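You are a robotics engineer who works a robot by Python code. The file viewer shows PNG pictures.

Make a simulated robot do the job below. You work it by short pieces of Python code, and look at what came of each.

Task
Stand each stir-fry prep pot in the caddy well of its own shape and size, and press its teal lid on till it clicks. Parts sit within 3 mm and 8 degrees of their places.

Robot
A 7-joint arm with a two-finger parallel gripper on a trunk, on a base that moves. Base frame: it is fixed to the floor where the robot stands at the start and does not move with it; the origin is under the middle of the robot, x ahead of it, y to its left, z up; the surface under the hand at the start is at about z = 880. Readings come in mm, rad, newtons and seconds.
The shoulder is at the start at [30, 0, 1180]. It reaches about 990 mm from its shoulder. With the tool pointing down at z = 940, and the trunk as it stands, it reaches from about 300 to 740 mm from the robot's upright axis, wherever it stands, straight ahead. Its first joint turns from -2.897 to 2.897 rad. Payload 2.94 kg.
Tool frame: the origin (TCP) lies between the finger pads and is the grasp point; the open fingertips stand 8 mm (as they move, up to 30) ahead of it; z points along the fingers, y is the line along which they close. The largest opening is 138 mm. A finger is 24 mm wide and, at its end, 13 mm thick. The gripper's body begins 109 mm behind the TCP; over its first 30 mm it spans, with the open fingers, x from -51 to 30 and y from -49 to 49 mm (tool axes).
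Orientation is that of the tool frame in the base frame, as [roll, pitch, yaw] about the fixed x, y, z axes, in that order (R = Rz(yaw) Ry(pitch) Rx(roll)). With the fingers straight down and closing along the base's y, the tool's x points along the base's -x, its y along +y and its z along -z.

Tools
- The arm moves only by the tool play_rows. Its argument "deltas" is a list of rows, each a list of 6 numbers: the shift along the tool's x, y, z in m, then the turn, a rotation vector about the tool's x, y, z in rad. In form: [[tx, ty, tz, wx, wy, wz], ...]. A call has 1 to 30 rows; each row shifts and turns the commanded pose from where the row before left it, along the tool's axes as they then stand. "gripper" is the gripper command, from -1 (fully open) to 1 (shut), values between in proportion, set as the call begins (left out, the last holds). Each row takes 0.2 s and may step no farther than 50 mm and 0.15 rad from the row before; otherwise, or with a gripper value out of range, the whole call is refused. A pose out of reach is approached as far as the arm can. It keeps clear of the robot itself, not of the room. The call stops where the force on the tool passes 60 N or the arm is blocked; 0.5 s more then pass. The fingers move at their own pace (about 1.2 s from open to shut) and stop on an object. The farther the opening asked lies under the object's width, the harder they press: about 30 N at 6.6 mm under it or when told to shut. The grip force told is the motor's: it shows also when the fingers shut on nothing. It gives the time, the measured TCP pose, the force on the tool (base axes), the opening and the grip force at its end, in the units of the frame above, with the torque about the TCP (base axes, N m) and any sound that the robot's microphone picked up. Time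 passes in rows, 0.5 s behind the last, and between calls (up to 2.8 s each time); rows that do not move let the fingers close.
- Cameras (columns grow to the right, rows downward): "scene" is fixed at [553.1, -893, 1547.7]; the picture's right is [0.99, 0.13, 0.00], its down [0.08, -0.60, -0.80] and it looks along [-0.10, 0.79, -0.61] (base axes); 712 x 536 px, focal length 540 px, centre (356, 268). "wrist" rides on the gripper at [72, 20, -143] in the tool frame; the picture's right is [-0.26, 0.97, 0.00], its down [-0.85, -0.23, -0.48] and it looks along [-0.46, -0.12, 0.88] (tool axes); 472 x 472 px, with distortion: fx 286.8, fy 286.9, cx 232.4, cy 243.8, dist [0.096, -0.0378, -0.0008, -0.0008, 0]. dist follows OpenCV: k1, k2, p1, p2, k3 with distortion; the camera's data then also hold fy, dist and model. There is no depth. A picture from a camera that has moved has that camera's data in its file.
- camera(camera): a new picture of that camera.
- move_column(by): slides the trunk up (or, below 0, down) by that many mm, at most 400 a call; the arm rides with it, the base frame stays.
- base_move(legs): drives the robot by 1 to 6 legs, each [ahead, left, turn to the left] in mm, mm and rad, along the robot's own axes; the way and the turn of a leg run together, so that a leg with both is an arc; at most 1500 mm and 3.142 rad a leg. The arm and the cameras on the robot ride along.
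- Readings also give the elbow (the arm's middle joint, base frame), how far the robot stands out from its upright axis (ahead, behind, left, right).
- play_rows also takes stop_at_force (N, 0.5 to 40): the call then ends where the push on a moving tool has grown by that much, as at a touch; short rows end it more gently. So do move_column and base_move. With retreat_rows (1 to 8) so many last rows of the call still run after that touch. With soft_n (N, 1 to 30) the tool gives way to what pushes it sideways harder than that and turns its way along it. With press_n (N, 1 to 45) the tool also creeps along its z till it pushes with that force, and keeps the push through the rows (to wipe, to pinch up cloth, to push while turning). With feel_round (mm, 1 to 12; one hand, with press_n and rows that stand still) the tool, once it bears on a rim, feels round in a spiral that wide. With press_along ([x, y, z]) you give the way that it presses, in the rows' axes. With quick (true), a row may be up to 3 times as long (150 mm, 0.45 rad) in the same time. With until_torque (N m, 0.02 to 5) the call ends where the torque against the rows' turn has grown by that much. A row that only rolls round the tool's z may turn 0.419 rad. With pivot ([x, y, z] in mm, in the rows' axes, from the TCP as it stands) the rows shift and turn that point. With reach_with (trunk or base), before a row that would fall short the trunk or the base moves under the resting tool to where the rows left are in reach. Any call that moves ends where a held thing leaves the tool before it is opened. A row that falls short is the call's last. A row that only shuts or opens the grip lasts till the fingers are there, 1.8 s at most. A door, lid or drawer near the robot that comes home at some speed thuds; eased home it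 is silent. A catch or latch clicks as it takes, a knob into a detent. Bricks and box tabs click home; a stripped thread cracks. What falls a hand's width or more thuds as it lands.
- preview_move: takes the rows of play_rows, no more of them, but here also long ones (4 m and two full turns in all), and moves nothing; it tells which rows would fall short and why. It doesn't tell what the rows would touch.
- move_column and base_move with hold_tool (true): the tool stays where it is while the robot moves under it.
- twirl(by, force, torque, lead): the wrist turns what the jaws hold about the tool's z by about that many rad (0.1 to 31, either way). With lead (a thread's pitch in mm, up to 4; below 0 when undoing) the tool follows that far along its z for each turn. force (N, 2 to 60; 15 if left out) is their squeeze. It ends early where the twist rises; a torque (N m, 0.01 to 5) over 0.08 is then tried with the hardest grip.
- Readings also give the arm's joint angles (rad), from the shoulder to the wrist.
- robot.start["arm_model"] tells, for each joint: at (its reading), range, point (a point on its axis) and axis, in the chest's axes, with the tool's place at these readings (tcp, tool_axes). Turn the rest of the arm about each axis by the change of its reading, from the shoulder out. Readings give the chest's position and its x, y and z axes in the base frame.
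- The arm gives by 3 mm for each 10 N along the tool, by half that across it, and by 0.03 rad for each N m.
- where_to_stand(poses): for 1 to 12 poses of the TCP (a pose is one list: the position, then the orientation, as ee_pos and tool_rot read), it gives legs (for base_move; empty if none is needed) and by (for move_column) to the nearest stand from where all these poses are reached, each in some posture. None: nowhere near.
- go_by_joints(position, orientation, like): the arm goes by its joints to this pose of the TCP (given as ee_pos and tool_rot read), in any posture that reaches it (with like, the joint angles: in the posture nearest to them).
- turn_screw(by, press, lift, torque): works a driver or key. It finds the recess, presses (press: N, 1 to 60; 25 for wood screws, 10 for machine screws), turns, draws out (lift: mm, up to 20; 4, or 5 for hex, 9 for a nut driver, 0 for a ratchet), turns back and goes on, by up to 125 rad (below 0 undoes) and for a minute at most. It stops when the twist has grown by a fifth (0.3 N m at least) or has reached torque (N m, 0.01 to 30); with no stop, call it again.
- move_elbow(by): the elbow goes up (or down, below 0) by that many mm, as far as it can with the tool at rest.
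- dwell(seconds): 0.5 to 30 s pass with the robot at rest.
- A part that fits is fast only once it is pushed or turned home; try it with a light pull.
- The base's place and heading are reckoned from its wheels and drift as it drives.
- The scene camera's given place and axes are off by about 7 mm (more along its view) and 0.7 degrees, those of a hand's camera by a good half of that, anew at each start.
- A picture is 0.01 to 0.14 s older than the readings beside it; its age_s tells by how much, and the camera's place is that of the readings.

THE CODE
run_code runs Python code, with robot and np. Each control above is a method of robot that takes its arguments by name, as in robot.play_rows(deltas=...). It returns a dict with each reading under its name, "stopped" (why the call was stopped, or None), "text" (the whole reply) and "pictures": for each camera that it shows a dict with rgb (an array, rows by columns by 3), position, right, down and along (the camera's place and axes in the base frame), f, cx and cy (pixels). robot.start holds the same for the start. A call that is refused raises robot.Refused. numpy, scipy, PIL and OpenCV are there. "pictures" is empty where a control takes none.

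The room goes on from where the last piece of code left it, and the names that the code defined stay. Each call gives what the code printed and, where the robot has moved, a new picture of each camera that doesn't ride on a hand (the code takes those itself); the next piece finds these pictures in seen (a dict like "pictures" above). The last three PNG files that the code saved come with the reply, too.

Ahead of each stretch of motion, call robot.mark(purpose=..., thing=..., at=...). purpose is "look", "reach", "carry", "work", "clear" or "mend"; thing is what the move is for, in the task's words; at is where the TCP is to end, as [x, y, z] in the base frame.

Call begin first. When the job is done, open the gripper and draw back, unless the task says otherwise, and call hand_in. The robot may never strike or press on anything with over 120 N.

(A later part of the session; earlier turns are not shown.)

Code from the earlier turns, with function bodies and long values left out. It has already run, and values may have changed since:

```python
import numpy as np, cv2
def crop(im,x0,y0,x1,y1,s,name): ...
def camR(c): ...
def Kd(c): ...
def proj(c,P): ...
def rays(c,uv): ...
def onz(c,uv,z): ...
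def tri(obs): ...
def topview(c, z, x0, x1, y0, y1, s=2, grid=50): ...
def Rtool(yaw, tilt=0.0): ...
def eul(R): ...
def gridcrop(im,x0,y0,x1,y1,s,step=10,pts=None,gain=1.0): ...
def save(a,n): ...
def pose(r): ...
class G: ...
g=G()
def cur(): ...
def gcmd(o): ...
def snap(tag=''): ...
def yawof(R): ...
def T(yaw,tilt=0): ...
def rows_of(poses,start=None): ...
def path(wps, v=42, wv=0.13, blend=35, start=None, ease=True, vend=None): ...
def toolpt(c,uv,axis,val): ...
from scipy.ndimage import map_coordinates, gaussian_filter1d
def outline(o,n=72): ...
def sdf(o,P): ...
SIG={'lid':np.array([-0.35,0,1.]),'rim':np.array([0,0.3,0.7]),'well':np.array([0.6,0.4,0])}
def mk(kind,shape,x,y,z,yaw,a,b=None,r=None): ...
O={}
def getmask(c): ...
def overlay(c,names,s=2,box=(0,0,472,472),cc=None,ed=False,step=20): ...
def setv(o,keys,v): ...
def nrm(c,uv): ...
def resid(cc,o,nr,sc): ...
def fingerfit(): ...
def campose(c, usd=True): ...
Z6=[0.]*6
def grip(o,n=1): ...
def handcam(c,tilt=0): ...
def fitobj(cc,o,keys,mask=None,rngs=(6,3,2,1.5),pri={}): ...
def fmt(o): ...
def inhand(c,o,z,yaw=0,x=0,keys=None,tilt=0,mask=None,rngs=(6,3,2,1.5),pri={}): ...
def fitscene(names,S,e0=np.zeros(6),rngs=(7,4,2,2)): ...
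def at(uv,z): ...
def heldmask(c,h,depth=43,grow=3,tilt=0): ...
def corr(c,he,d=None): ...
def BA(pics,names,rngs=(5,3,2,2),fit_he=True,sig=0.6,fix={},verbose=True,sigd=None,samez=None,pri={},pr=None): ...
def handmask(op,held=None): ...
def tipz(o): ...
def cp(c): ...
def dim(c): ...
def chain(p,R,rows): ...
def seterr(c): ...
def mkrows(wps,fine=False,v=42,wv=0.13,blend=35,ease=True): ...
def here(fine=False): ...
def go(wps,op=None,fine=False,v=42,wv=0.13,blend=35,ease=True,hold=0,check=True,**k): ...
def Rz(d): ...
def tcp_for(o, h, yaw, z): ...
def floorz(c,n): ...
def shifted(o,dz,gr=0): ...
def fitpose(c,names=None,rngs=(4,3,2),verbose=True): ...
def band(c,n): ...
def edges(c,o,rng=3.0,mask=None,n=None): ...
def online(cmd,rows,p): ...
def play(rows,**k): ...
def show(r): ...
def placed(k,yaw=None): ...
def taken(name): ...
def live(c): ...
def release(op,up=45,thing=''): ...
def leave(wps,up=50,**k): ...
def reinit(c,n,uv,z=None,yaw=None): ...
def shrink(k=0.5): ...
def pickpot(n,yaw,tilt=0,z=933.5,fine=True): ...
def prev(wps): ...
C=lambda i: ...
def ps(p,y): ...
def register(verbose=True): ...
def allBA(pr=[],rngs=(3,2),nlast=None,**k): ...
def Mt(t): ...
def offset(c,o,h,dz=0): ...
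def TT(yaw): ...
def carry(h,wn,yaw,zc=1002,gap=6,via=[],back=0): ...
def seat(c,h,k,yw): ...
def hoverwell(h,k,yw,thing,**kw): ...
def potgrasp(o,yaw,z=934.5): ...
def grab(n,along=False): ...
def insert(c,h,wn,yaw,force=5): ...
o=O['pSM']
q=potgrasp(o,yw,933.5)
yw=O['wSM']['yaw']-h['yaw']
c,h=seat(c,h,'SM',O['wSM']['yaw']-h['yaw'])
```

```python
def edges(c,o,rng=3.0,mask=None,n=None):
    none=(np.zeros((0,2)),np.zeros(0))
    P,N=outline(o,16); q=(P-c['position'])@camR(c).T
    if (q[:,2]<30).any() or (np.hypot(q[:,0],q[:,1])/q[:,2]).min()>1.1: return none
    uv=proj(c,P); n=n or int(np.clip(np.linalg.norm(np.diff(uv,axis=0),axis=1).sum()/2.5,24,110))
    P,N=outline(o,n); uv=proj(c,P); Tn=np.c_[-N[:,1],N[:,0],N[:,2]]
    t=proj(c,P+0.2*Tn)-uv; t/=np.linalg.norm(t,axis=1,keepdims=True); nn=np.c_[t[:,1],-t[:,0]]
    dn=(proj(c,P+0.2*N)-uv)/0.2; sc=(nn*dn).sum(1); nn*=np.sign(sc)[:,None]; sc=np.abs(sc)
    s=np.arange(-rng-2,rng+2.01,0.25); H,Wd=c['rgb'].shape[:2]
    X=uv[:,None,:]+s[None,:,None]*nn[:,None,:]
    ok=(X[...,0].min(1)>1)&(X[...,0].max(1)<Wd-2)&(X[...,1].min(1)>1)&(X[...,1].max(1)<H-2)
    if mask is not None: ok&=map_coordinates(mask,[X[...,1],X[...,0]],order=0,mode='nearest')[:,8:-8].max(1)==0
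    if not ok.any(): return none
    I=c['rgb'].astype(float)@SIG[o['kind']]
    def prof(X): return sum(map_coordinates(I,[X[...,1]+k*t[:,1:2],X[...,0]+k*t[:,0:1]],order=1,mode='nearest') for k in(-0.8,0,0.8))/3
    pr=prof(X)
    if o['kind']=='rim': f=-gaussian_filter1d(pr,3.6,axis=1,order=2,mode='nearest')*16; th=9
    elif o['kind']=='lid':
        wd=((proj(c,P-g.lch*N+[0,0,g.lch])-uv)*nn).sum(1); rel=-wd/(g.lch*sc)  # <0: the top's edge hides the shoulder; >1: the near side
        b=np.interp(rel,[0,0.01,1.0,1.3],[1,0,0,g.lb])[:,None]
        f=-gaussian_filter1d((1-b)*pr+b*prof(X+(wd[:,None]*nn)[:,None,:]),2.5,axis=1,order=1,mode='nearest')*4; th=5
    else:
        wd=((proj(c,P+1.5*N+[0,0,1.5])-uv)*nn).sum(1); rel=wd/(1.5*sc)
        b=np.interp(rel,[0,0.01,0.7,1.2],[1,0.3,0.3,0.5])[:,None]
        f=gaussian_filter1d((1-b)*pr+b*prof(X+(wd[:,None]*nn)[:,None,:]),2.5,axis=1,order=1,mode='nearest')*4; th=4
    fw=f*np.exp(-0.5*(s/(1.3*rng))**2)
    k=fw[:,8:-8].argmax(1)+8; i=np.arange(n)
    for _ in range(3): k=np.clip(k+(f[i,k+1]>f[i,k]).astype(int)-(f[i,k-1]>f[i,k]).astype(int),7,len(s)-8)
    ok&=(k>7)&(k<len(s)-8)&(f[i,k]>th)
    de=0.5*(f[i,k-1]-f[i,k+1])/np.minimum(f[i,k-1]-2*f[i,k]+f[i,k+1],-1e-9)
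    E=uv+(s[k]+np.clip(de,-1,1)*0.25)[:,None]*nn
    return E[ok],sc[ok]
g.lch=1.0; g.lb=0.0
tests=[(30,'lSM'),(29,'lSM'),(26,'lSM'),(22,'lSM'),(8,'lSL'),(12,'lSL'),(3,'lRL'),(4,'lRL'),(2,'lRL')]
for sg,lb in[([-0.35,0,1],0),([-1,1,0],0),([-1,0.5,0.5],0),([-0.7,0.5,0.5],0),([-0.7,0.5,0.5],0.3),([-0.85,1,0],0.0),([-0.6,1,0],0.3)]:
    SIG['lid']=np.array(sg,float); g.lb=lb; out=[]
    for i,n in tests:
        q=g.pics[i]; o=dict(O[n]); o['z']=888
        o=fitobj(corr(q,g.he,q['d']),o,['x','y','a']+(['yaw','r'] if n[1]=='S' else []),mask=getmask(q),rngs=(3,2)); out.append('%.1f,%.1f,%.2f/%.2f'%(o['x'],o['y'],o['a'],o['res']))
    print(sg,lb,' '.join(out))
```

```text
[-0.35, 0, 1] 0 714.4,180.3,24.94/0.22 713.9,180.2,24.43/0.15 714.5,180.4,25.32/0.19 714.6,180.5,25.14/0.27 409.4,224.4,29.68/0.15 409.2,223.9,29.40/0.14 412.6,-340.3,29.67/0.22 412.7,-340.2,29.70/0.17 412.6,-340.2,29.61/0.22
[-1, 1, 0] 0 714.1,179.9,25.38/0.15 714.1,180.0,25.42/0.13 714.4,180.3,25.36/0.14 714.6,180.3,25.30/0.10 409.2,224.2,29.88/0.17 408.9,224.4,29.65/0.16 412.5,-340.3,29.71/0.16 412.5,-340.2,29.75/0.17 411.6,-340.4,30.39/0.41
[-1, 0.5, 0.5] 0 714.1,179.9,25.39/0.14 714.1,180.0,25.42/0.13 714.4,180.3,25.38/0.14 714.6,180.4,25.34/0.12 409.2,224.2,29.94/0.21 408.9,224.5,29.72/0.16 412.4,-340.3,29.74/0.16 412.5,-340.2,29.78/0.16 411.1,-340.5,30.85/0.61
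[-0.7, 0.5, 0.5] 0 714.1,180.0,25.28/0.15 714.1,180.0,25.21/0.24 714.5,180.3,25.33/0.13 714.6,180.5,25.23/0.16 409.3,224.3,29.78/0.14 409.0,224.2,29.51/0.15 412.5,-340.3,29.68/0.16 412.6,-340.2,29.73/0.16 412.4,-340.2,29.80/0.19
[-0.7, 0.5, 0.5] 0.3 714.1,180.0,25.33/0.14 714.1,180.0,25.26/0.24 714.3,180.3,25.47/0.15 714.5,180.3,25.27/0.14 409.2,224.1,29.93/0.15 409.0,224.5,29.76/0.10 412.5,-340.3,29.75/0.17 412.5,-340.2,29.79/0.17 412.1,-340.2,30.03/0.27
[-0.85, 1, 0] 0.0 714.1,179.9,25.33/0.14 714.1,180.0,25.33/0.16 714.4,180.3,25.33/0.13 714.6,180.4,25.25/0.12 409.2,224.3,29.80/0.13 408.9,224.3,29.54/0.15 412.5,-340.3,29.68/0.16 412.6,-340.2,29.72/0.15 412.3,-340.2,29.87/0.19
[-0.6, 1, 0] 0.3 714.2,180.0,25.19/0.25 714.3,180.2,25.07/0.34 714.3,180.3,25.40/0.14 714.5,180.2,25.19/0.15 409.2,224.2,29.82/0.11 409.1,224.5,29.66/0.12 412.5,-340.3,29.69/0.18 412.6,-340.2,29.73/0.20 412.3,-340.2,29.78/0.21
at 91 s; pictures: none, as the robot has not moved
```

```python
SIG['lid']=np.array([-0.85,1,0.]); g.lb=0
for n in O:
    if n[0]=='l': O[n]['z']-=0.6
allBA([n for n in O if n[0] in 'lq'],rngs=(2,2))
placed('SM'); release(64,thing='medium square prep pot (brown)')
g.emean=(np.array([1.2,1.0,0.0]),np.array([0,-1.5,0.])*1e-3)
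g.tilt=0; o=O['lRM']
robot.mark(purpose='reach',thing='teal lid of the medium round pot',at=[o['x'],o['y'],911])
r=leave([((o['x'],o['y'],990),TT(-6)),((o['x'],o['y'],932),TT(-6))],up=48); c=snap('hover lRM')
allBA(['lRM','lOS','lOL']); seterr(c)
save(overlay(c,live(c)),'a.png')
```

```text
he [ 1.84 -0.34 -2.96] [ 5.49 -3.32  6.95] +- [0.18 0.45 0.75] [0.43 0.41 0.43]
 pic 36 in wSM [ 0.83 -0.6   0.83] [ 0.78 -0.1   0.5 ] qSS:110/0.62 qRS:65/0.62 qRM:88/0.23
lRL x 412.39(0.26) y -340.16(0.25) z 888.06(0.88) a 29.70(0.06)
lOM x 463.23(0.21) y -191.30(0.22) z 888.10(0.87) yaw 86.90(0.31) a 34.20(0.15) b 22.39(0.07) r 22.05(0.38)
lOL x 560.43(0.22) y -261.41(0.22) z 888.13(0.87) yaw -63.53(0.23) a 40.54(0.13) b 26.44(0.07) r 26.18(0.30)
lRM x 625.77(0.31) y -416.30(0.30) z 888.10(0.87) a 24.92(0.12)
lOS x 730.26(0.30) y -430.56(0.30) z 888.09(0.87) yaw -39.41(0.41) a 27.93(0.17) b 18.39(0.08) r 18.02(0.42)
lRS x 756.41(15.00) y 399.78(15.00) z 888.10(0.87) a 18.77(15.00)
lSL x 409.18(0.26) y 224.41(0.28) z 888.12(0.87) yaw 4.72(0.20) a 29.78(0.06) r 9.72(0.32)
lSM x 714.33(0.21) y 180.27(0.20) z 888.10(0.87) yaw -29.90(0.14) a 25.30(0.04) r 9.51(0.19)
lSS x 399.01(0.30) y 311.77(0.31) z 888.09(0.88) yaw 15.08(0.67) a 20.80(0.12) r 9.66(0.53)
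qOL x 584.48(0.19) y 79.90(0.18) z 930.45(0.87) yaw 84.50(0.16)
qRL x 574.04(0.18) y -13.20(0.18) z 930.35(0.87)
qSS x 643.53(0.19) y -113.89(0.19) z 930.40(0.87) yaw -5.67(0.17)
qRS x 651.56(0.18) y -20.68(0.18) z 930.28(0.86)
qRM x 730.41(0.19) y -29.38(0.19) z 930.31(0.87)
qOS x 661.56(0.64) y 73.28(0.29) z 930.12(1.24) yaw 84.47(0.67)
qOM x 739.47(15.00) y 64.89(15.00) z 930.72(15.00) yaw 84.21(15.00)
qSL x 565.55(15.00) y -106.89(15.00) z 930.67(15.00) yaw -5.76(15.00)
register [ 0.03  0.07 -0.05] -0.05 mrad
t 91.9 p [ 715.  -122.2  943.3] yaw -6.27 z [ 0.1751 -0.0187] F [-0.7, 0.1, -0.2] M [-0.01, 0.04, 0.01] op 63.7 0.1 stop None ['mean force: [-0.02, -0.37, 0.55]']
t 94.7 p [ 625.2 -418.   930.6] yaw -5.99 z [-0.0036  0.004 ] F [0.6, -0.6, 0.0] M [0.0, -0.03, -0.01] op 63.7 0.1 stop None []
he [ 1.81 -0.35 -2.94] [ 5.59 -3.1   6.73] +- [0.18 0.44 0.75] [0.42 0.4  0.42]
 pic 37 hover lRM [-0.63 -0.39 -0.53] [ 0.97 -0.64 -0.04] lOL:30/0.81 lRM:81/0.34 lOS:57/0.31
lRM x 625.97(0.27) y -416.05(0.27) z 888.07(0.87) a 25.09(0.08)
lOS x 730.36(0.29) y -430.37(0.28) z 888.08(0.87) yaw -39.47(0.38) a 27.98(0.15) b 18.41(0.07) r 18.13(0.39)
lOL x 560.56(0.22) y -261.43(0.21) z 888.09(0.87) yaw -63.66(0.23) a 40.51(0.12) b 26.45(0.07) r 25.94(0.26)
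register [-0.01  0.05 -0.02] -0.07 mrad
reading [ 625.2 -418.   930.6] -5.99 cam [ 626.8 -417.9  929.1] fit [ 625.86 -418.41  929.33] -5.92 [-0.0035  0.0047 -1.    ]
 err vs cmd [ 1.29 -1.03 -2.67] [4.7 1.9 1.5]
at 95 s; pictures: scene, a.png
```

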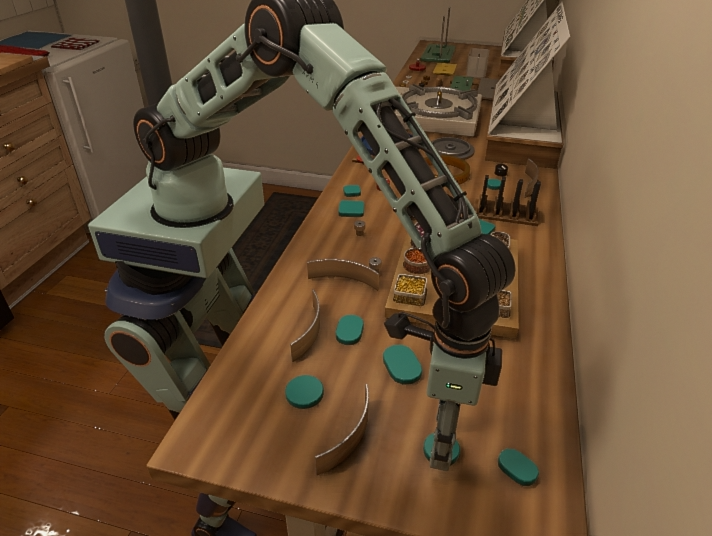

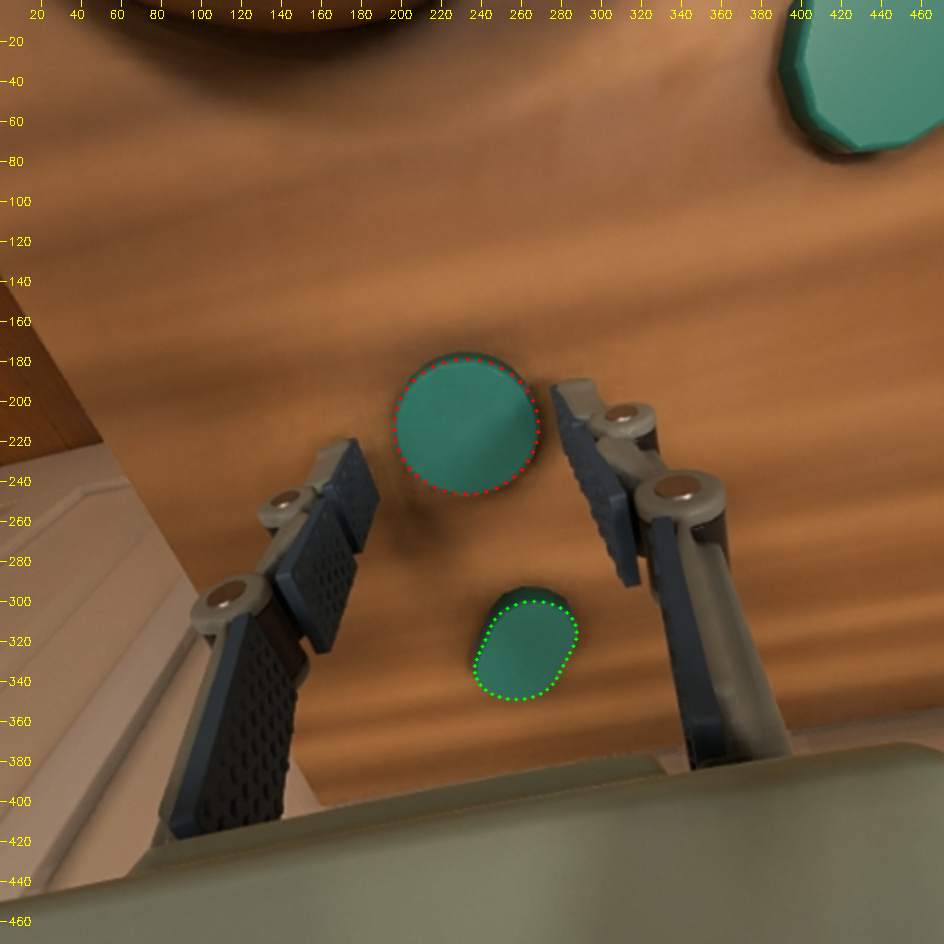

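```python
shrink(0.7); o=O['lRM']
r=go([((o['x'],o['y'],920),TT(-6)),((o['x'],o['y'],904),TT(-6))],fine=True,v=4,blend=2,ease=False,stop_at_force=3); c=snap('touch lRM')
allBA(['lRM']); seterr(c)
save(overlay(c,live(c),4,(110,120,360,350)),'a.png')
```

```text
t 96.8 p [ 624.9 -414.2  909.6] yaw -5.99 z [-0.0028  0.0019] F [-0.3, 0.4, 0.7] M [-0.03, -0.03, -0.02] op 63.7 0.1 stop stopped in row 7: the force on the tool changed by as much as was asked; the commanded pose now lies on the row's line, as far along as the tool got []
he [ 1.8  -0.35 -2.91] [ 5.68 -3.02  6.64] +- [0.18 0.44 0.75] [0.41 0.4  0.41]
 pic 38 touch lRM [-0.12 -0.08 -0.49] [0.61 0.01 0.04] lOL:23/0.93 lRM:88/0.33 lOS:61/0.29
lRM x 626.01(0.26) y -416.03(0.26) z 888.03(0.87) a 25.12(0.06)
register [-0.01  0.03 -0.  ] -0.06 mrad
reading [ 624.9 -414.2  909.6] -5.99 cam [ 626.4 -415.4  908.1] fit [ 626.02 -415.39  908.48] -5.98 [-0.0018 -0.0002 -1.    ]
 err vs cmd [ 1.29  0.28 -1.12] [3.1 2.7 1.4]
at 97 s; pictures: scene, a.png
```

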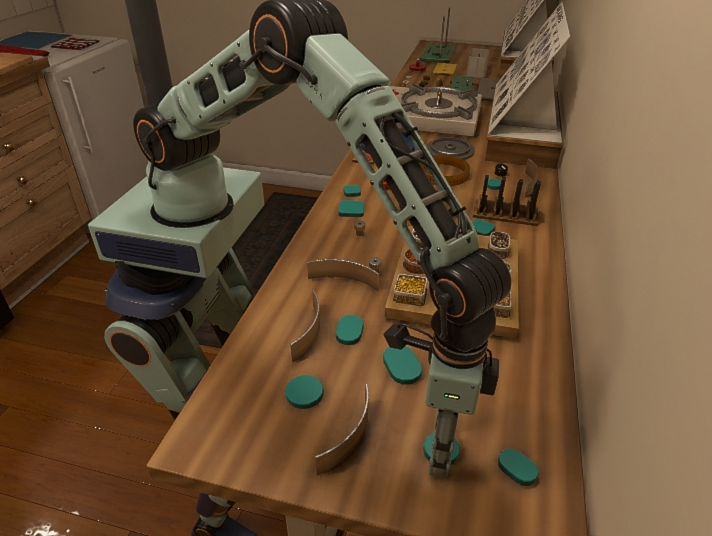

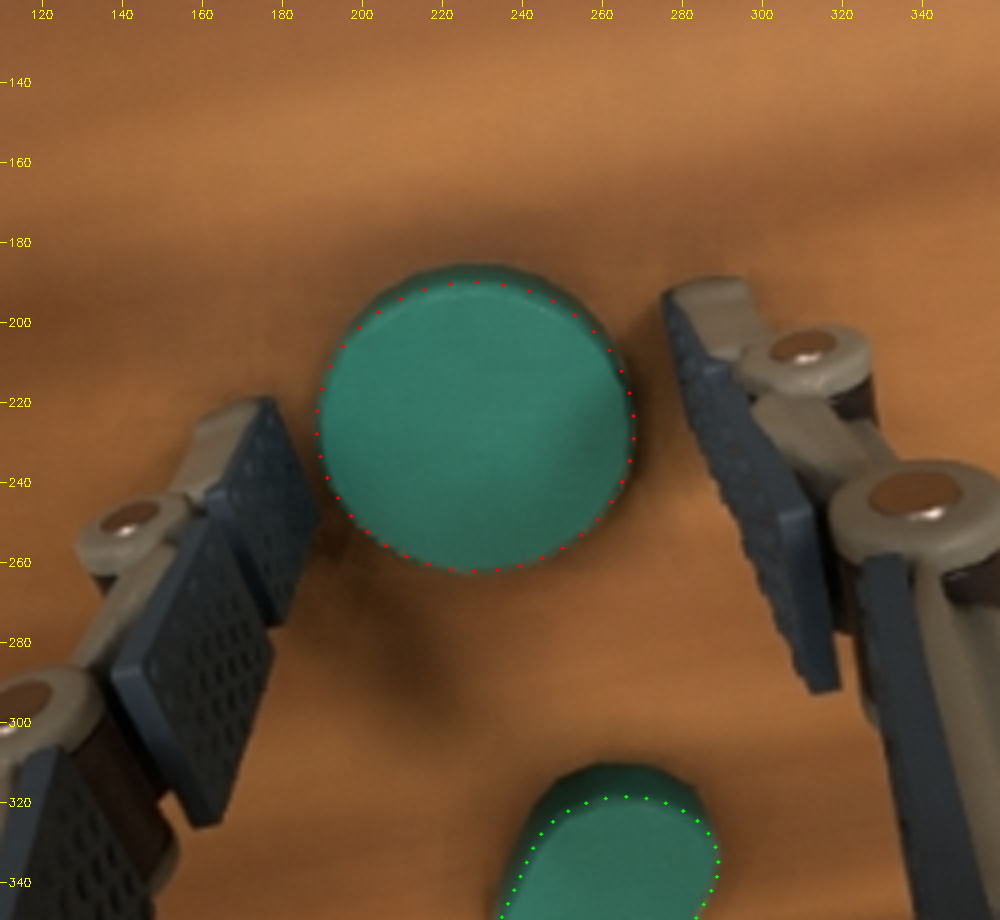

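```python
taken('lRM')
r=play([[0,0,-0.0018,0,0,0],Z6,Z6],gripper=1.0); c=snap('grip lRM')
def lidmask(c):
    m=np.zeros((472,472),np.uint8); hc=handcam(c); hw=c['open']/2
    for s in(-1,1):
        P=np.array([[x,s*y,z] for x in(-13,13) for y in(hw-1.5,hw+12) for z in(-30,0)]); cv2.fillConvexPoly(m,cv2.convexHull(np.round(proj(hc,P)).astype(np.int32)),1)
    return m
def lidinhand(c,n,h0=None):
    o=O[n]; z=-22 if h0 is None else h0['z']
    h=inhand(c,o,z,x=0 if h0 is None else h0['x'],yaw=0 if h0 is None else h0['yaw'],rngs=(5,3,2,1.5)); heldmask(c,h,depth=9,grow=2); return h
h=lidinhand(c,'lRM'); fitpose(c); seterr(c); print('lid shoulder z',campose(c)[0][2]+h['z'])
save(overlay(c,[h],6,(150,160,310,290),cc=handcam(c)),'a.png')
```

```text
t 97.9 p [ 624.9 -415.9  910.2] yaw -5.94 z [-0.0007 -0.0066] F [-0.8, 0.3, -0.4] M [0.01, -0.01, -0.02] op 50.3 29.9 stop None ['mean force: [-0.15, 0.08, -0.09]']
in hand x 0.28 y 0.66 z -21.19 yaw 0.00 a 25.12 b 25.12 r 25.12 n 88.00 res 0.30
 pic 39 grip lRM [-0.61  0.77  0.05] [-1.2  -0.74 -0.03] lOL:23/0.79 lOS:60/0.27
reading [ 624.9 -415.9  910.2] -5.94 cam [ 625.1 -415.2  909.1] fit [ 625.63 -416.2   909.48] -5.99 [ 0.0009 -0.0065 -1.    ]
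 err vs cmd [ 0.9  -0.53 -1.92] [-3.3 -0.   1.2]
lid shoulder z 888.2827657300479
at 98 s; pictures: scene, a.png
```

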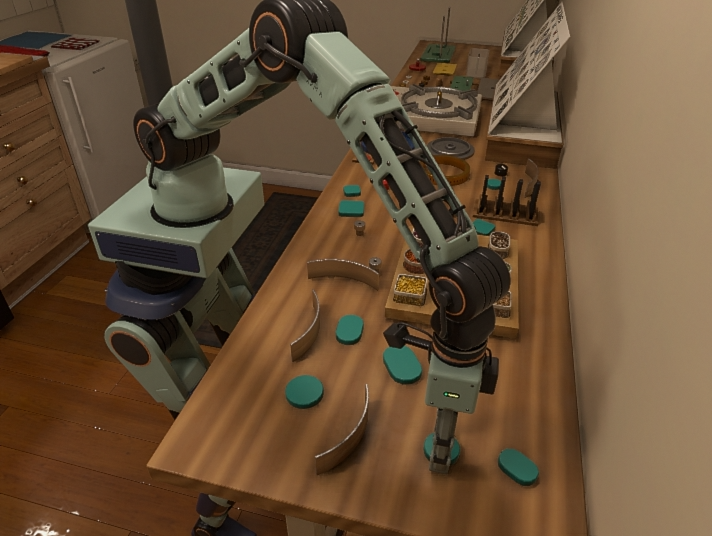

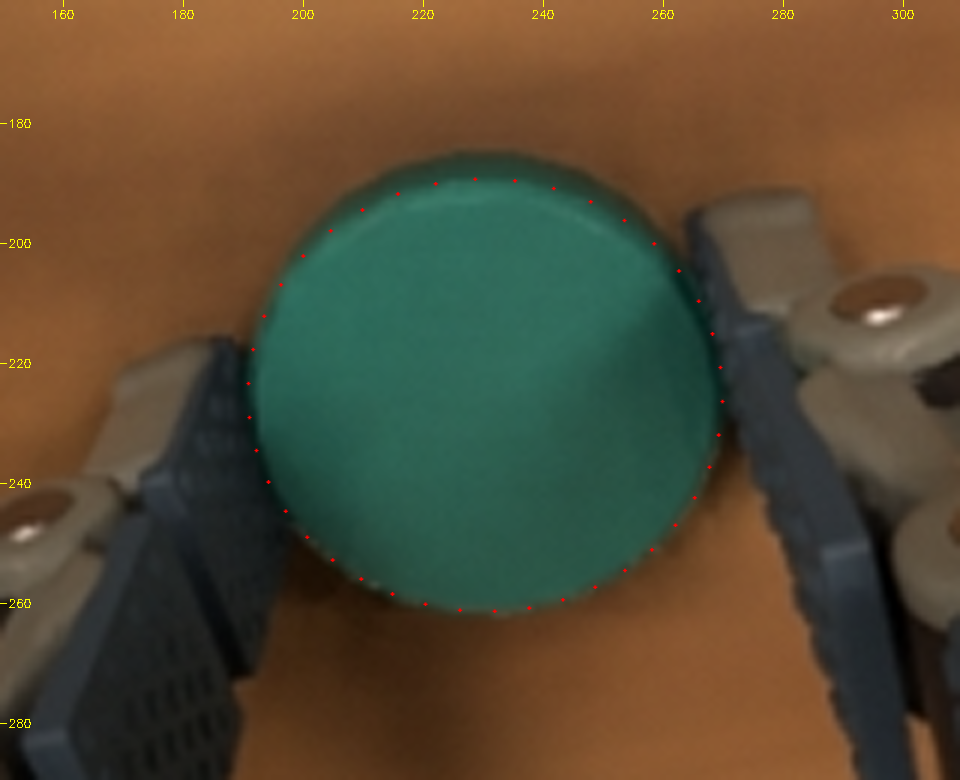

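```python
LH=7.5
names={'RM':'medium round','RL':'large round','RS':'small round','OS':'small oblong','OM':'medium oblong','OL':'large oblong','SS':'small square','SM':'medium square','SL':'large square'}
def hoverpot(h,k,yw,zc=982,gap=5,via=[],back=0):
    o=O['q'+k]; q=tcp_for(o,h,yw,930.3+gap+LH-h['z']); p,R=here()
    robot.mark(purpose='carry',thing='teal lid of the %s pot'%names[k],at=(q-[0,0,gap+5]).tolist())
    r=go([(np.r_[p[0]-back,p[1],zc],R)]+via+[(np.r_[q[:2],zc+8],TT(yw)),(q,TT(yw))],blend=22)
    c=snap('hover q'+k); h=lidinhand(c,'l'+k,h); allBA(['q'+k],rngs=(4,2)); seterr(c); h=lidinhand(c,'l'+k,h); offset(c,O['q'+k],h,LH)
    save(overlay(c,live(c)),'b.png'); save(overlay(c,['q'+k],6,(150,150,310,290)),'a.png'); return c,h
g.emean=(np.array([1.0,0.3,-0.5]),np.array([0,0,0.])*1e-3)
c,h=hoverpot(h,'RM',-6)
```

```text
t 101.1 p [728.2 -33.  965.6] yaw -5.99 z [ 0.0009 -0.0007] F [0.7, -0.6, -0.7] M [-0.04, -0.01, 0.01] op 50.3 29.8 stop None []
in hand x 0.48 y 0.56 z -21.57 yaw 0.00 a 25.12 b 25.12 r 25.12 n 88.00 res 0.46
he [ 1.75 -0.34 -2.98] [ 5.72 -3.03  6.67] +- [0.18 0.44 0.75] [0.41 0.39 0.4 ]
 pic 40 hover qRM [-0.6   0.2  -0.31] [ 0.   -0.44 -0.56] qSS:79/0.18 qRS:83/0.21 qOS:68/0.41 qOM:106/0.25 qSM:58/0.08
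qRM x 730.38(0.19) y -29.39(0.19) z 930.29(0.86)
register [-0.   -0.02  0.02] -0.03 mrad
reading [728.2 -33.  965.6] -5.99 cam [730.2 -30.8 964.8] fit [730.   -31.44 965.11] -5.99 [ 0.003  -0.0016 -1.    ]
 err vs cmd [ 0.92 -1.1   0.62] [-1.6 -3.   0.1]
in hand x 0.43 y 0.52 z -21.50 yaw 0.00 a 25.12 b 25.12 r 25.12 n 88.00 res 0.46
 held minus place [ 0.19 -1.65] yaw -5.99 z 943.61 lean [-3.   1.6]
at 101 s; pictures: scene, b.png, a.png
```

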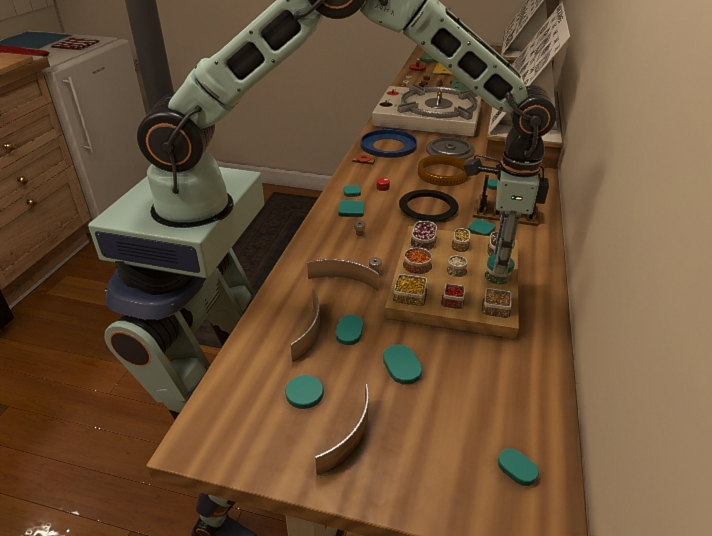

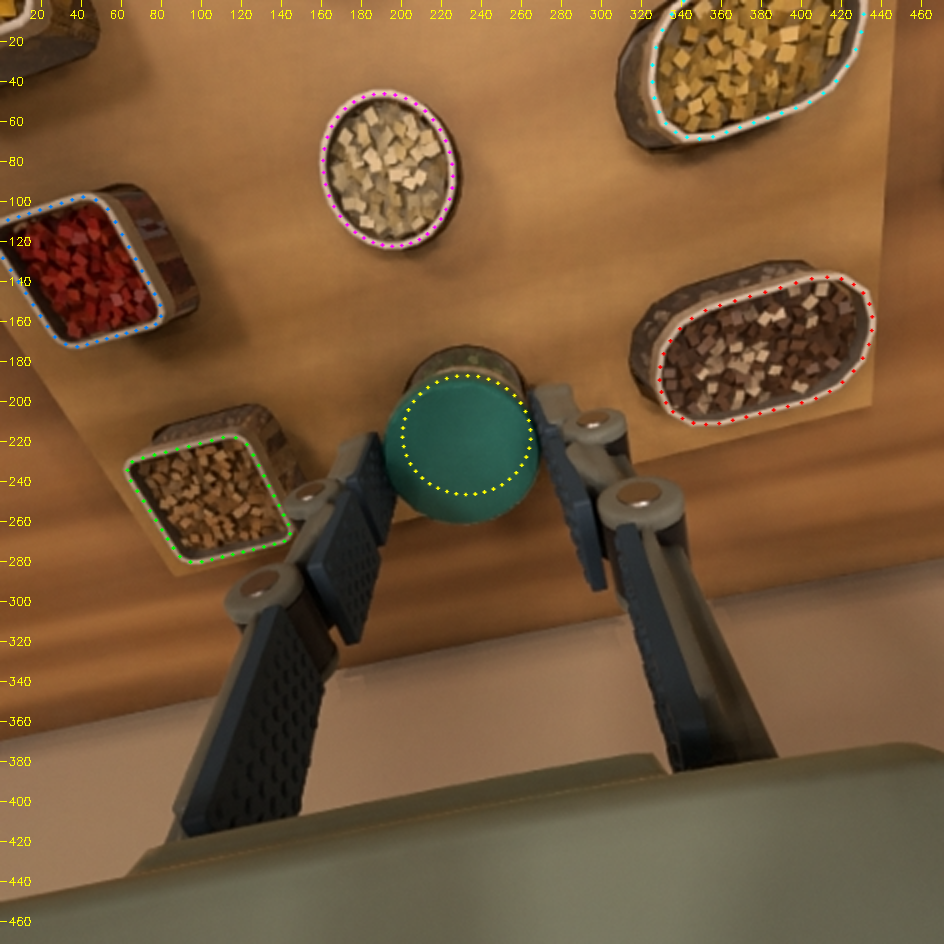

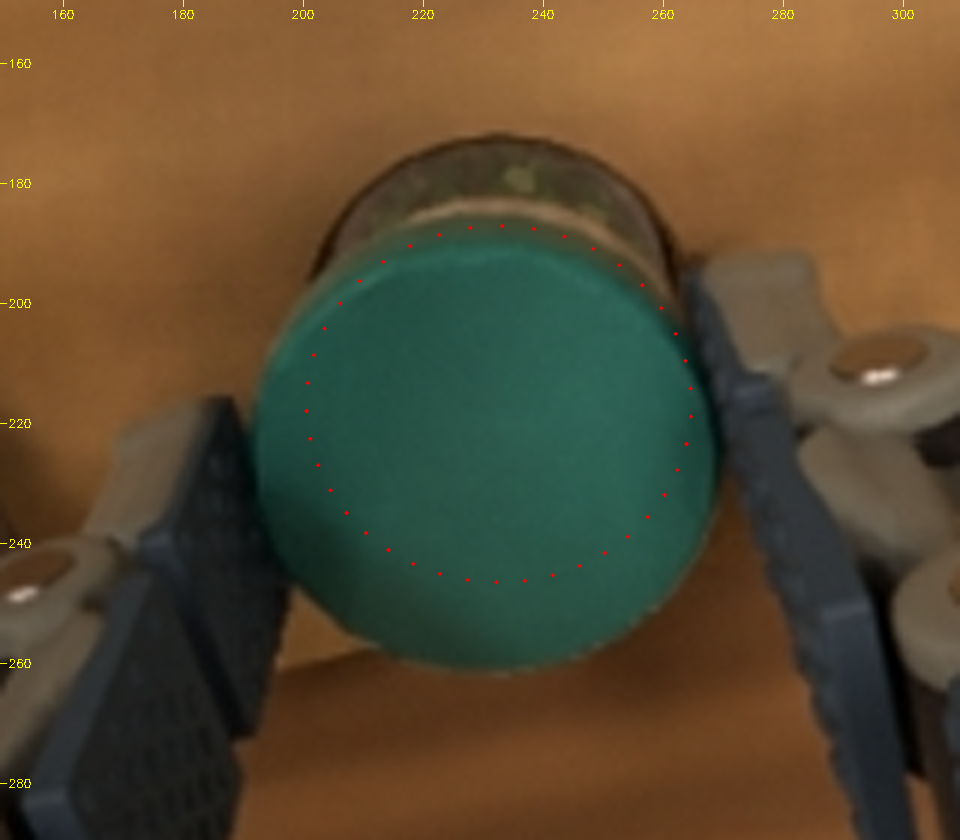

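```python
def setlid(c,h,k,yw,force=4,zs=929.5):
    p,R=campose(c); q=tcp_for(O['q'+k],h,yw,0)
    robot.mark(purpose='work',thing='teal lid of the %s pot'%names[k],at=[q[0],q[1],932-h['z']])
    r=go([(np.r_[q[:2],min(p[2]-1,930.3+2.5+LH-h['z'])],TT(yw)),(np.r_[q[:2],zs-h['z']],TT(yw))],fine=True,v=2.6,blend=1,ease=False,stop_at_force=force)
    return look(h,k)
def look(h,k,tag='on q'):
    c=snap(tag+k); h=lidinhand(c,'l'+k,h); fitpose(c,rngs=(3,2),verbose=False); seterr(c); offset(c,O['q'+k],h)
    save(overlay(c,[],6,(150,150,310,290)),'a.png'); return c,h
shrink(0.7); c,h=setlid(c,h,'RM',-6)
```

```text
t 102.9 p [730.1 -29.5 956.2] yaw -5.99 z [ 0.0009 -0.0007] F [-0.5, 0.8, 1.1] M [-0.01, 0.0, -0.03] op 50.3 29.9 stop stopped in row 6: the force on the tool changed by as much as was asked; the commanded pose now lies on the row's line, as far along as the tool got []
in hand x 0.40 y 0.55 z -21.42 yaw 0.00 a 25.12 b 25.12 r 25.12 n 87.00 res 0.43
reading [730.1 -29.5 956.2] -5.99 cam [729.5 -30.3 956.3] fit [729.78 -29.09 955.96] -5.97 [ 0.0031  0.0002 -1.    ]
 err vs cmd [ 0.82  0.07 -0.24] [-0.9 -5.2  0.6]
 held minus place [-0.09  0.79] yaw -5.97 z 934.53 lean [-3.1 -0.2]
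at 103 s; pictures: scene, a.png
```

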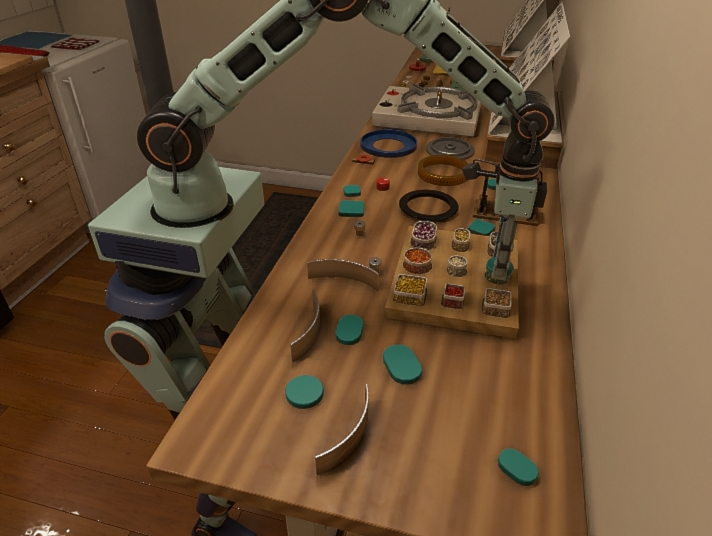

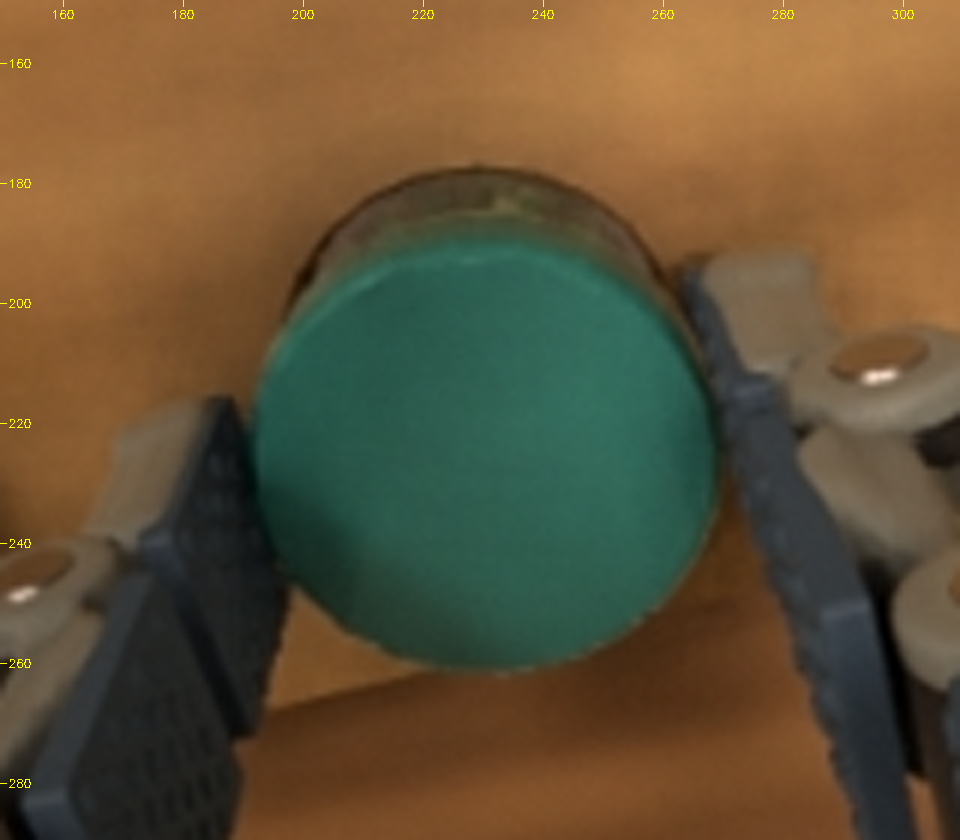

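```python
r=play([Z6]*5,press_n=22); print(r['text']); c,h=look(h,'RM','pressed q')
```

```text
t 104.1 p [729.4 -29.3 954.6] yaw -5.99 z [ 0.0036 -0.004 ] F [-2.1, -0.7, 22.0] M [-0.09, 0.2, -0.01] op 50.3 29.9 stop None ['mean force: [-1.81, -1.11, 15.59]', 'heard: snap']
clock: 104.1
ee_pos: [729.4, -29.3, 954.6]
tool_rot: [-3.138, 0.004, 3.037]
contact_force: [-2.1, -0.7, 22.0]
mean force: [-1.81, -1.11, 15.59]
moment: [-0.09, 0.2, -0.01]
opening: 50.3
finger_force: 29.9
joint angles: [-0.241, 0.799, -0.103, 1.417, 0.087, 0.927, 0.105]
elbow: [428.7, -32.7, 1407.2]
joints allow a turn about the tool's z of: [3.491, -3.665]
trunk travel left (down, up): [-401.0, 53.0]
robot x, y, heading: [122.9, -59.0, -0.117]
stands out: [653.0, 283.0, 283.0, 283.0]
chest position: [116.4, -58.3, 1180.4]
chest axes: [[0.9931, -0.1173, 0.0025], [0.1173, 0.9931, 0.0005], [-0.0026, -0.0002, 1.0]]
heard: snap
in hand x 0.41 y 0.50 z -21.40 yaw 0.00 a 25.12 b 25.12 r 25.12 n 86.00 res 0.39
reading [729.4 -29.3 954.6] -5.99 cam [730.3 -29.7 954.1] fit [729.81 -29.06 954.54] -6.00 [ 0.0063 -0.0032 -1.    ]
 err vs cmd [ 0.41  0.24 -0.06] [ 0.8 -2.7 -0.1]
 held minus place [0.03 0.7 ] yaw -6.00 z 933.13 lean [-6.3  3.2]
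at 104 s; pictures: scene, a.png
```

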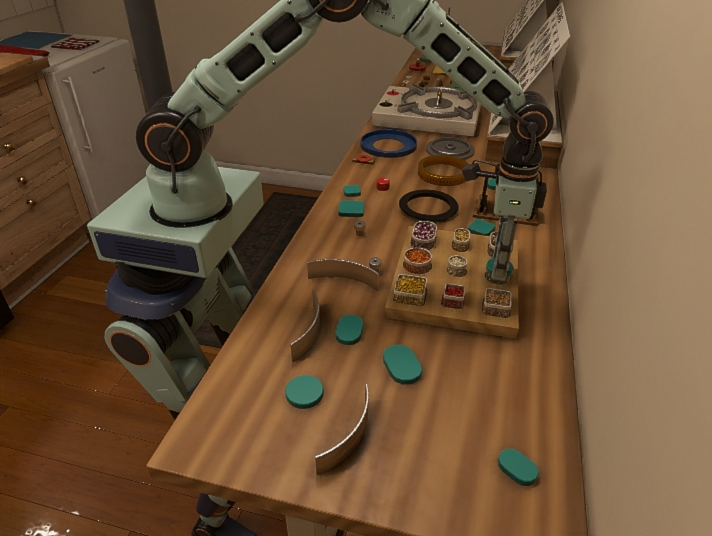

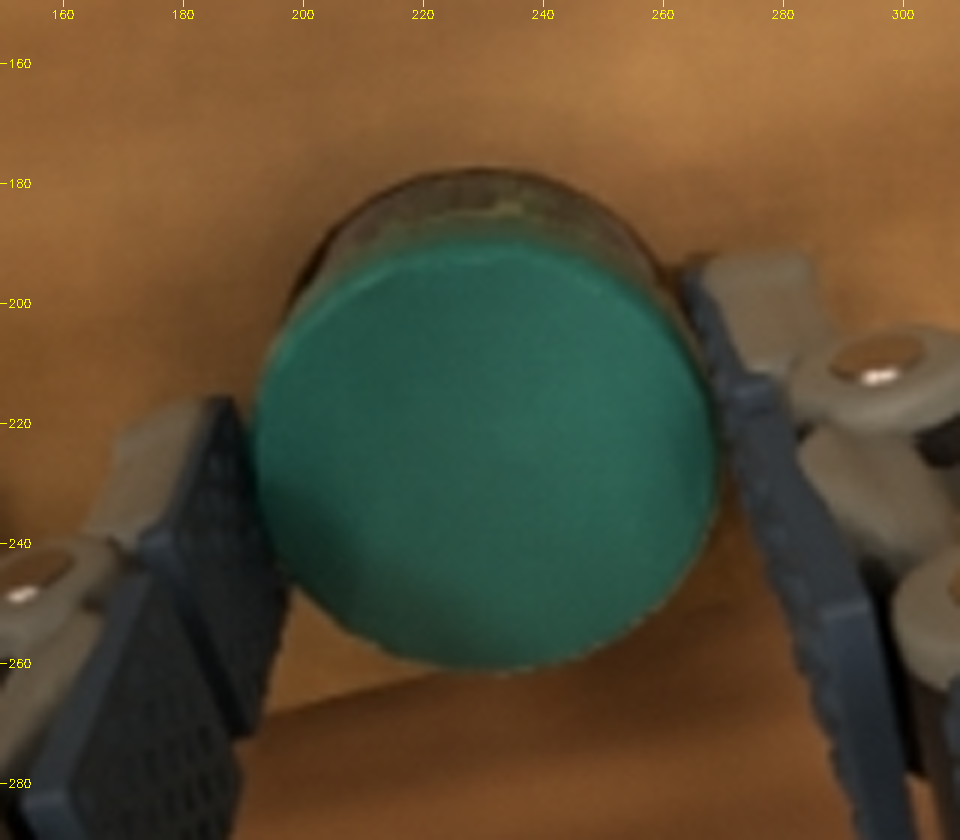

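```python
def aftpress():
    p0_,R0_=g.log[-1]['cmd']; z=cur()[0][2]-0.3*g.last['contact_force'][2]; g.cmd=(np.r_[p0_[:2],z],R0_)
aftpress(); sc_before=robot.camera(camera='scene')['pictures']['scene']; cb=c
up=0.3*g.last['contact_force'][2]+5
r=play([[0,0,-up*0.6/1000,0,0,0],[0,0,-up*0.4/1000,0,0,0],Z6,Z6,Z6,Z6],stop_at_force=None) if False else play([[0,0,-up*0.6/1000,0,0,0],[0,0,-up*0.4/1000,0,0,0],Z6,Z6,Z6,Z6])
g.pics[-1]['nofit']=True
c=snap('pull RM'); c['nofit']=True; h=lidinhand(c,'lRM',h); fitpose(c,rngs=(3,2),verbose=False); seterr(c); offset(c,O['qRM'],h)
sc_after=robot.camera(camera='scene')['pictures']['scene']
save(np.hstack([gridcrop(cb['rgb'],180,160,290,230,7,gain=1.6),gridcrop(c['rgb'],180,160,290,230,7,gain=1.6)]),'a.png')
save(np.hstack([gridcrop(q['rgb'],475,245,525,295,14,gain=1.6) for q in(sc_before,sc_after)]),'b.png')
```

```text
t 105.4 p [729.7 -29.1 954.8] yaw -5.94 z [-0.0002 -0.0016] F [-2.5, -1.9, 1.6] M [-0.13, 0.06, -0.04] op 50.3 29.9 stop None ['mean force: [-2.16, -1.76, 2.33]']
in hand x 0.50 y 0.50 z -21.61 yaw 0.00 a 25.12 b 25.12 r 25.12 n 88.00 res 0.44
reading [729.7 -29.1 954.8] -5.94 cam [731.7 -28.6 954.2] fit [730.13 -28.9  954.65] -6.03 [ 0.0001 -0.0044 -1.    ]
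 err vs cmd [ 1.15  0.28 -4.95] [-5.5 -2.2 -0.4]
 held minus place [0.29 0.82] yaw -6.03 z 933.04 lean [-0.1  4.4]
at 105 s; pictures: scene, a.png, b.png
```

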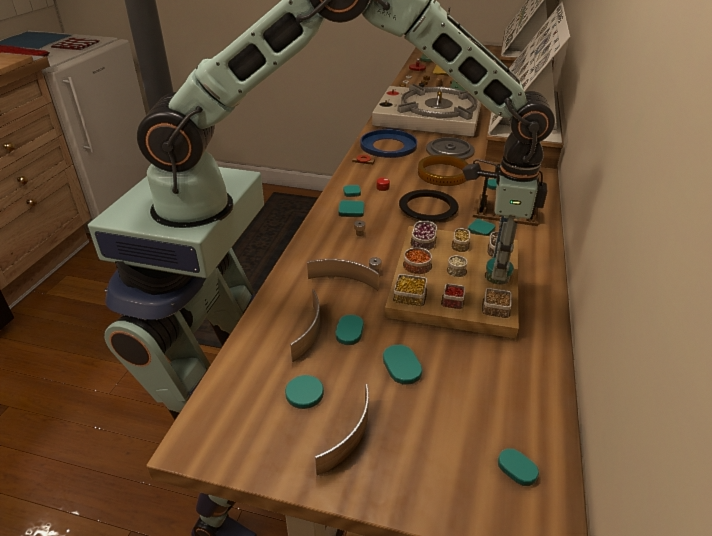

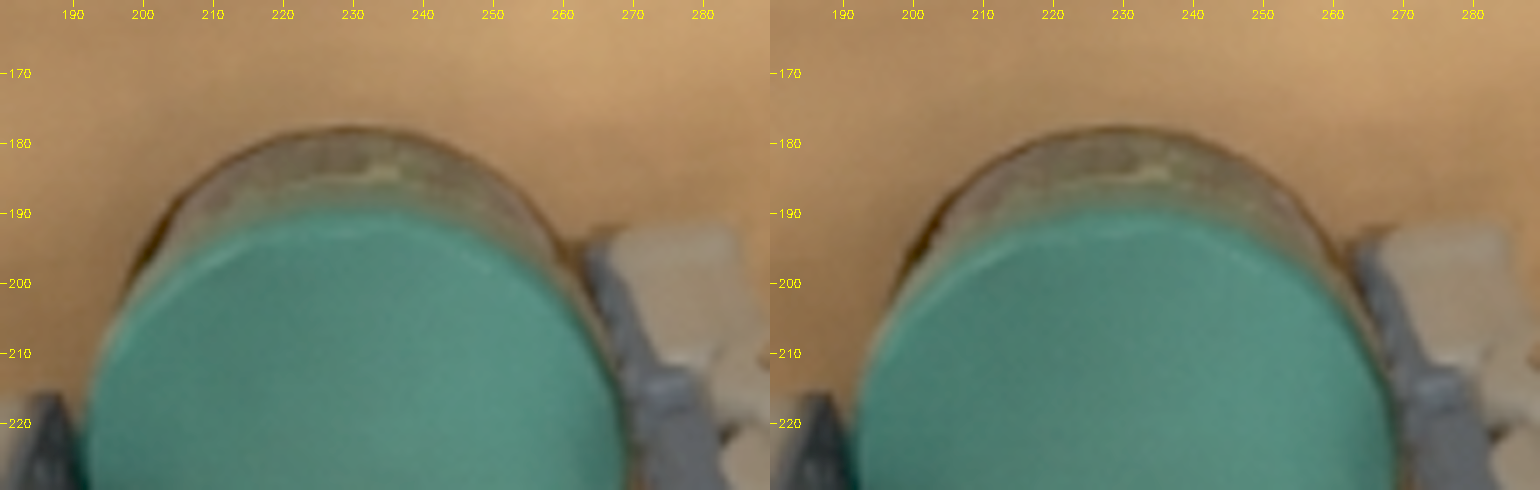

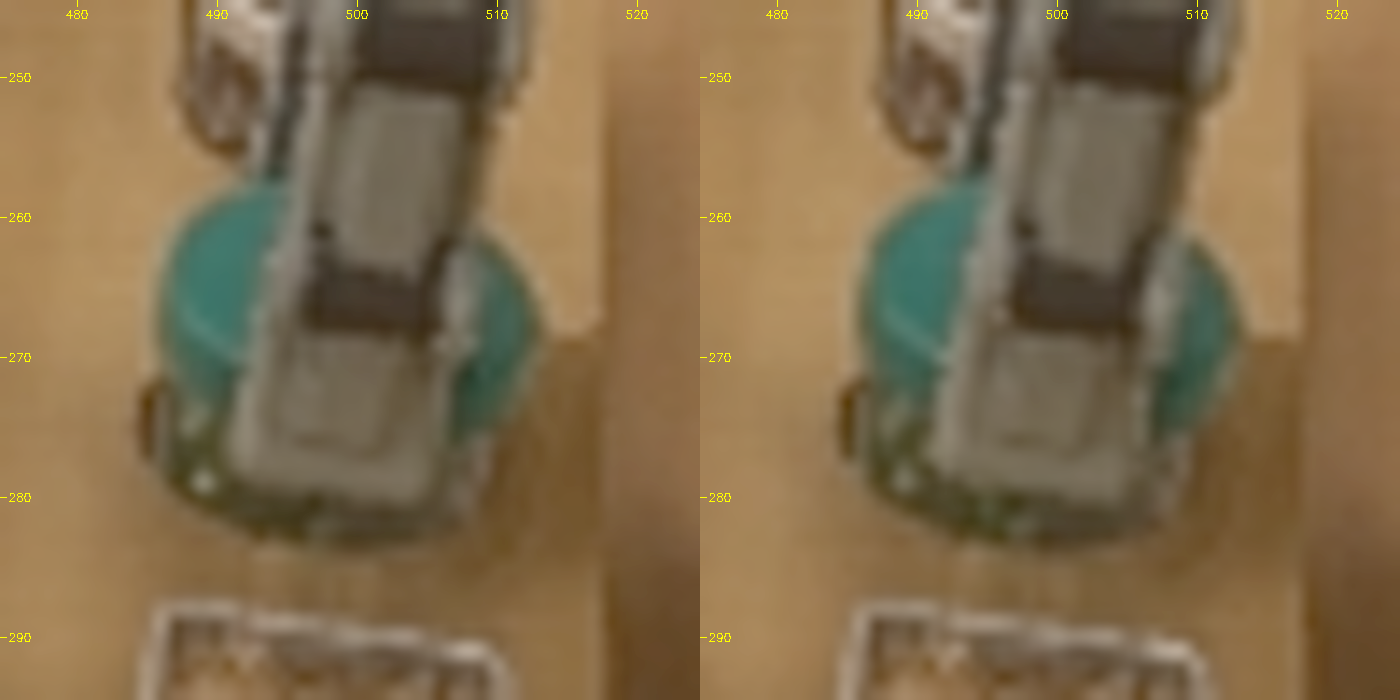

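```python
g.cmd=(np.r_[g.cmd[0][:2],954.65-1.0],g.cmd[1])
r=play([[0,0,-0.0065,0,0,0],Z6,Z6,Z6,Z6])
c=snap('pull RM'); c['nofit']=True; h=lidinhand(c,'lRM',h); fitpose(c,rngs=(3,2),verbose=False); seterr(c); offset(c,O['qRM'],h)
sc_after=robot.camera(camera='scene')['pictures']['scene']
save(np.hstack([gridcrop(cb['rgb'],180,160,290,230,7,gain=1.6),gridcrop(c['rgb'],180,160,290,230,7,gain=1.6)]),'a.png')
save(np.hstack([gridcrop(q['rgb'],475,245,525,295,14,gain=1.6) for q in(sc_before,sc_after)]),'b.png')
```

```text
t 106.5 p [728.7 -29.2 959.5] yaw -5.94 z [ 0.0018 -0.0018] F [-0.3, -2.0, -0.6] M [-0.12, 0.04, -0.03] op 50.3 30.0 stop None ['mean force: [-0.82, -1.67, -1.01]']
in hand x 0.51 y 0.50 z -21.66 yaw 0.00 a 25.12 b 25.12 r 25.12 n 88.00 res 0.45
reading [728.7 -29.2 959.5] -5.94 cam [729.4 -28.5 958.4] fit [729.57 -28.34 959.12] -5.99 [ 0.0014 -0.0046 -1.    ]
 err vs cmd [ 0.57  0.84 -1.03] [-5.8 -3.5  0.2]
 held minus place [-0.23  1.38] yaw -5.99 z 937.45 lean [-1.4  4.6]
at 107 s; pictures: scene, a.png, b.png
```

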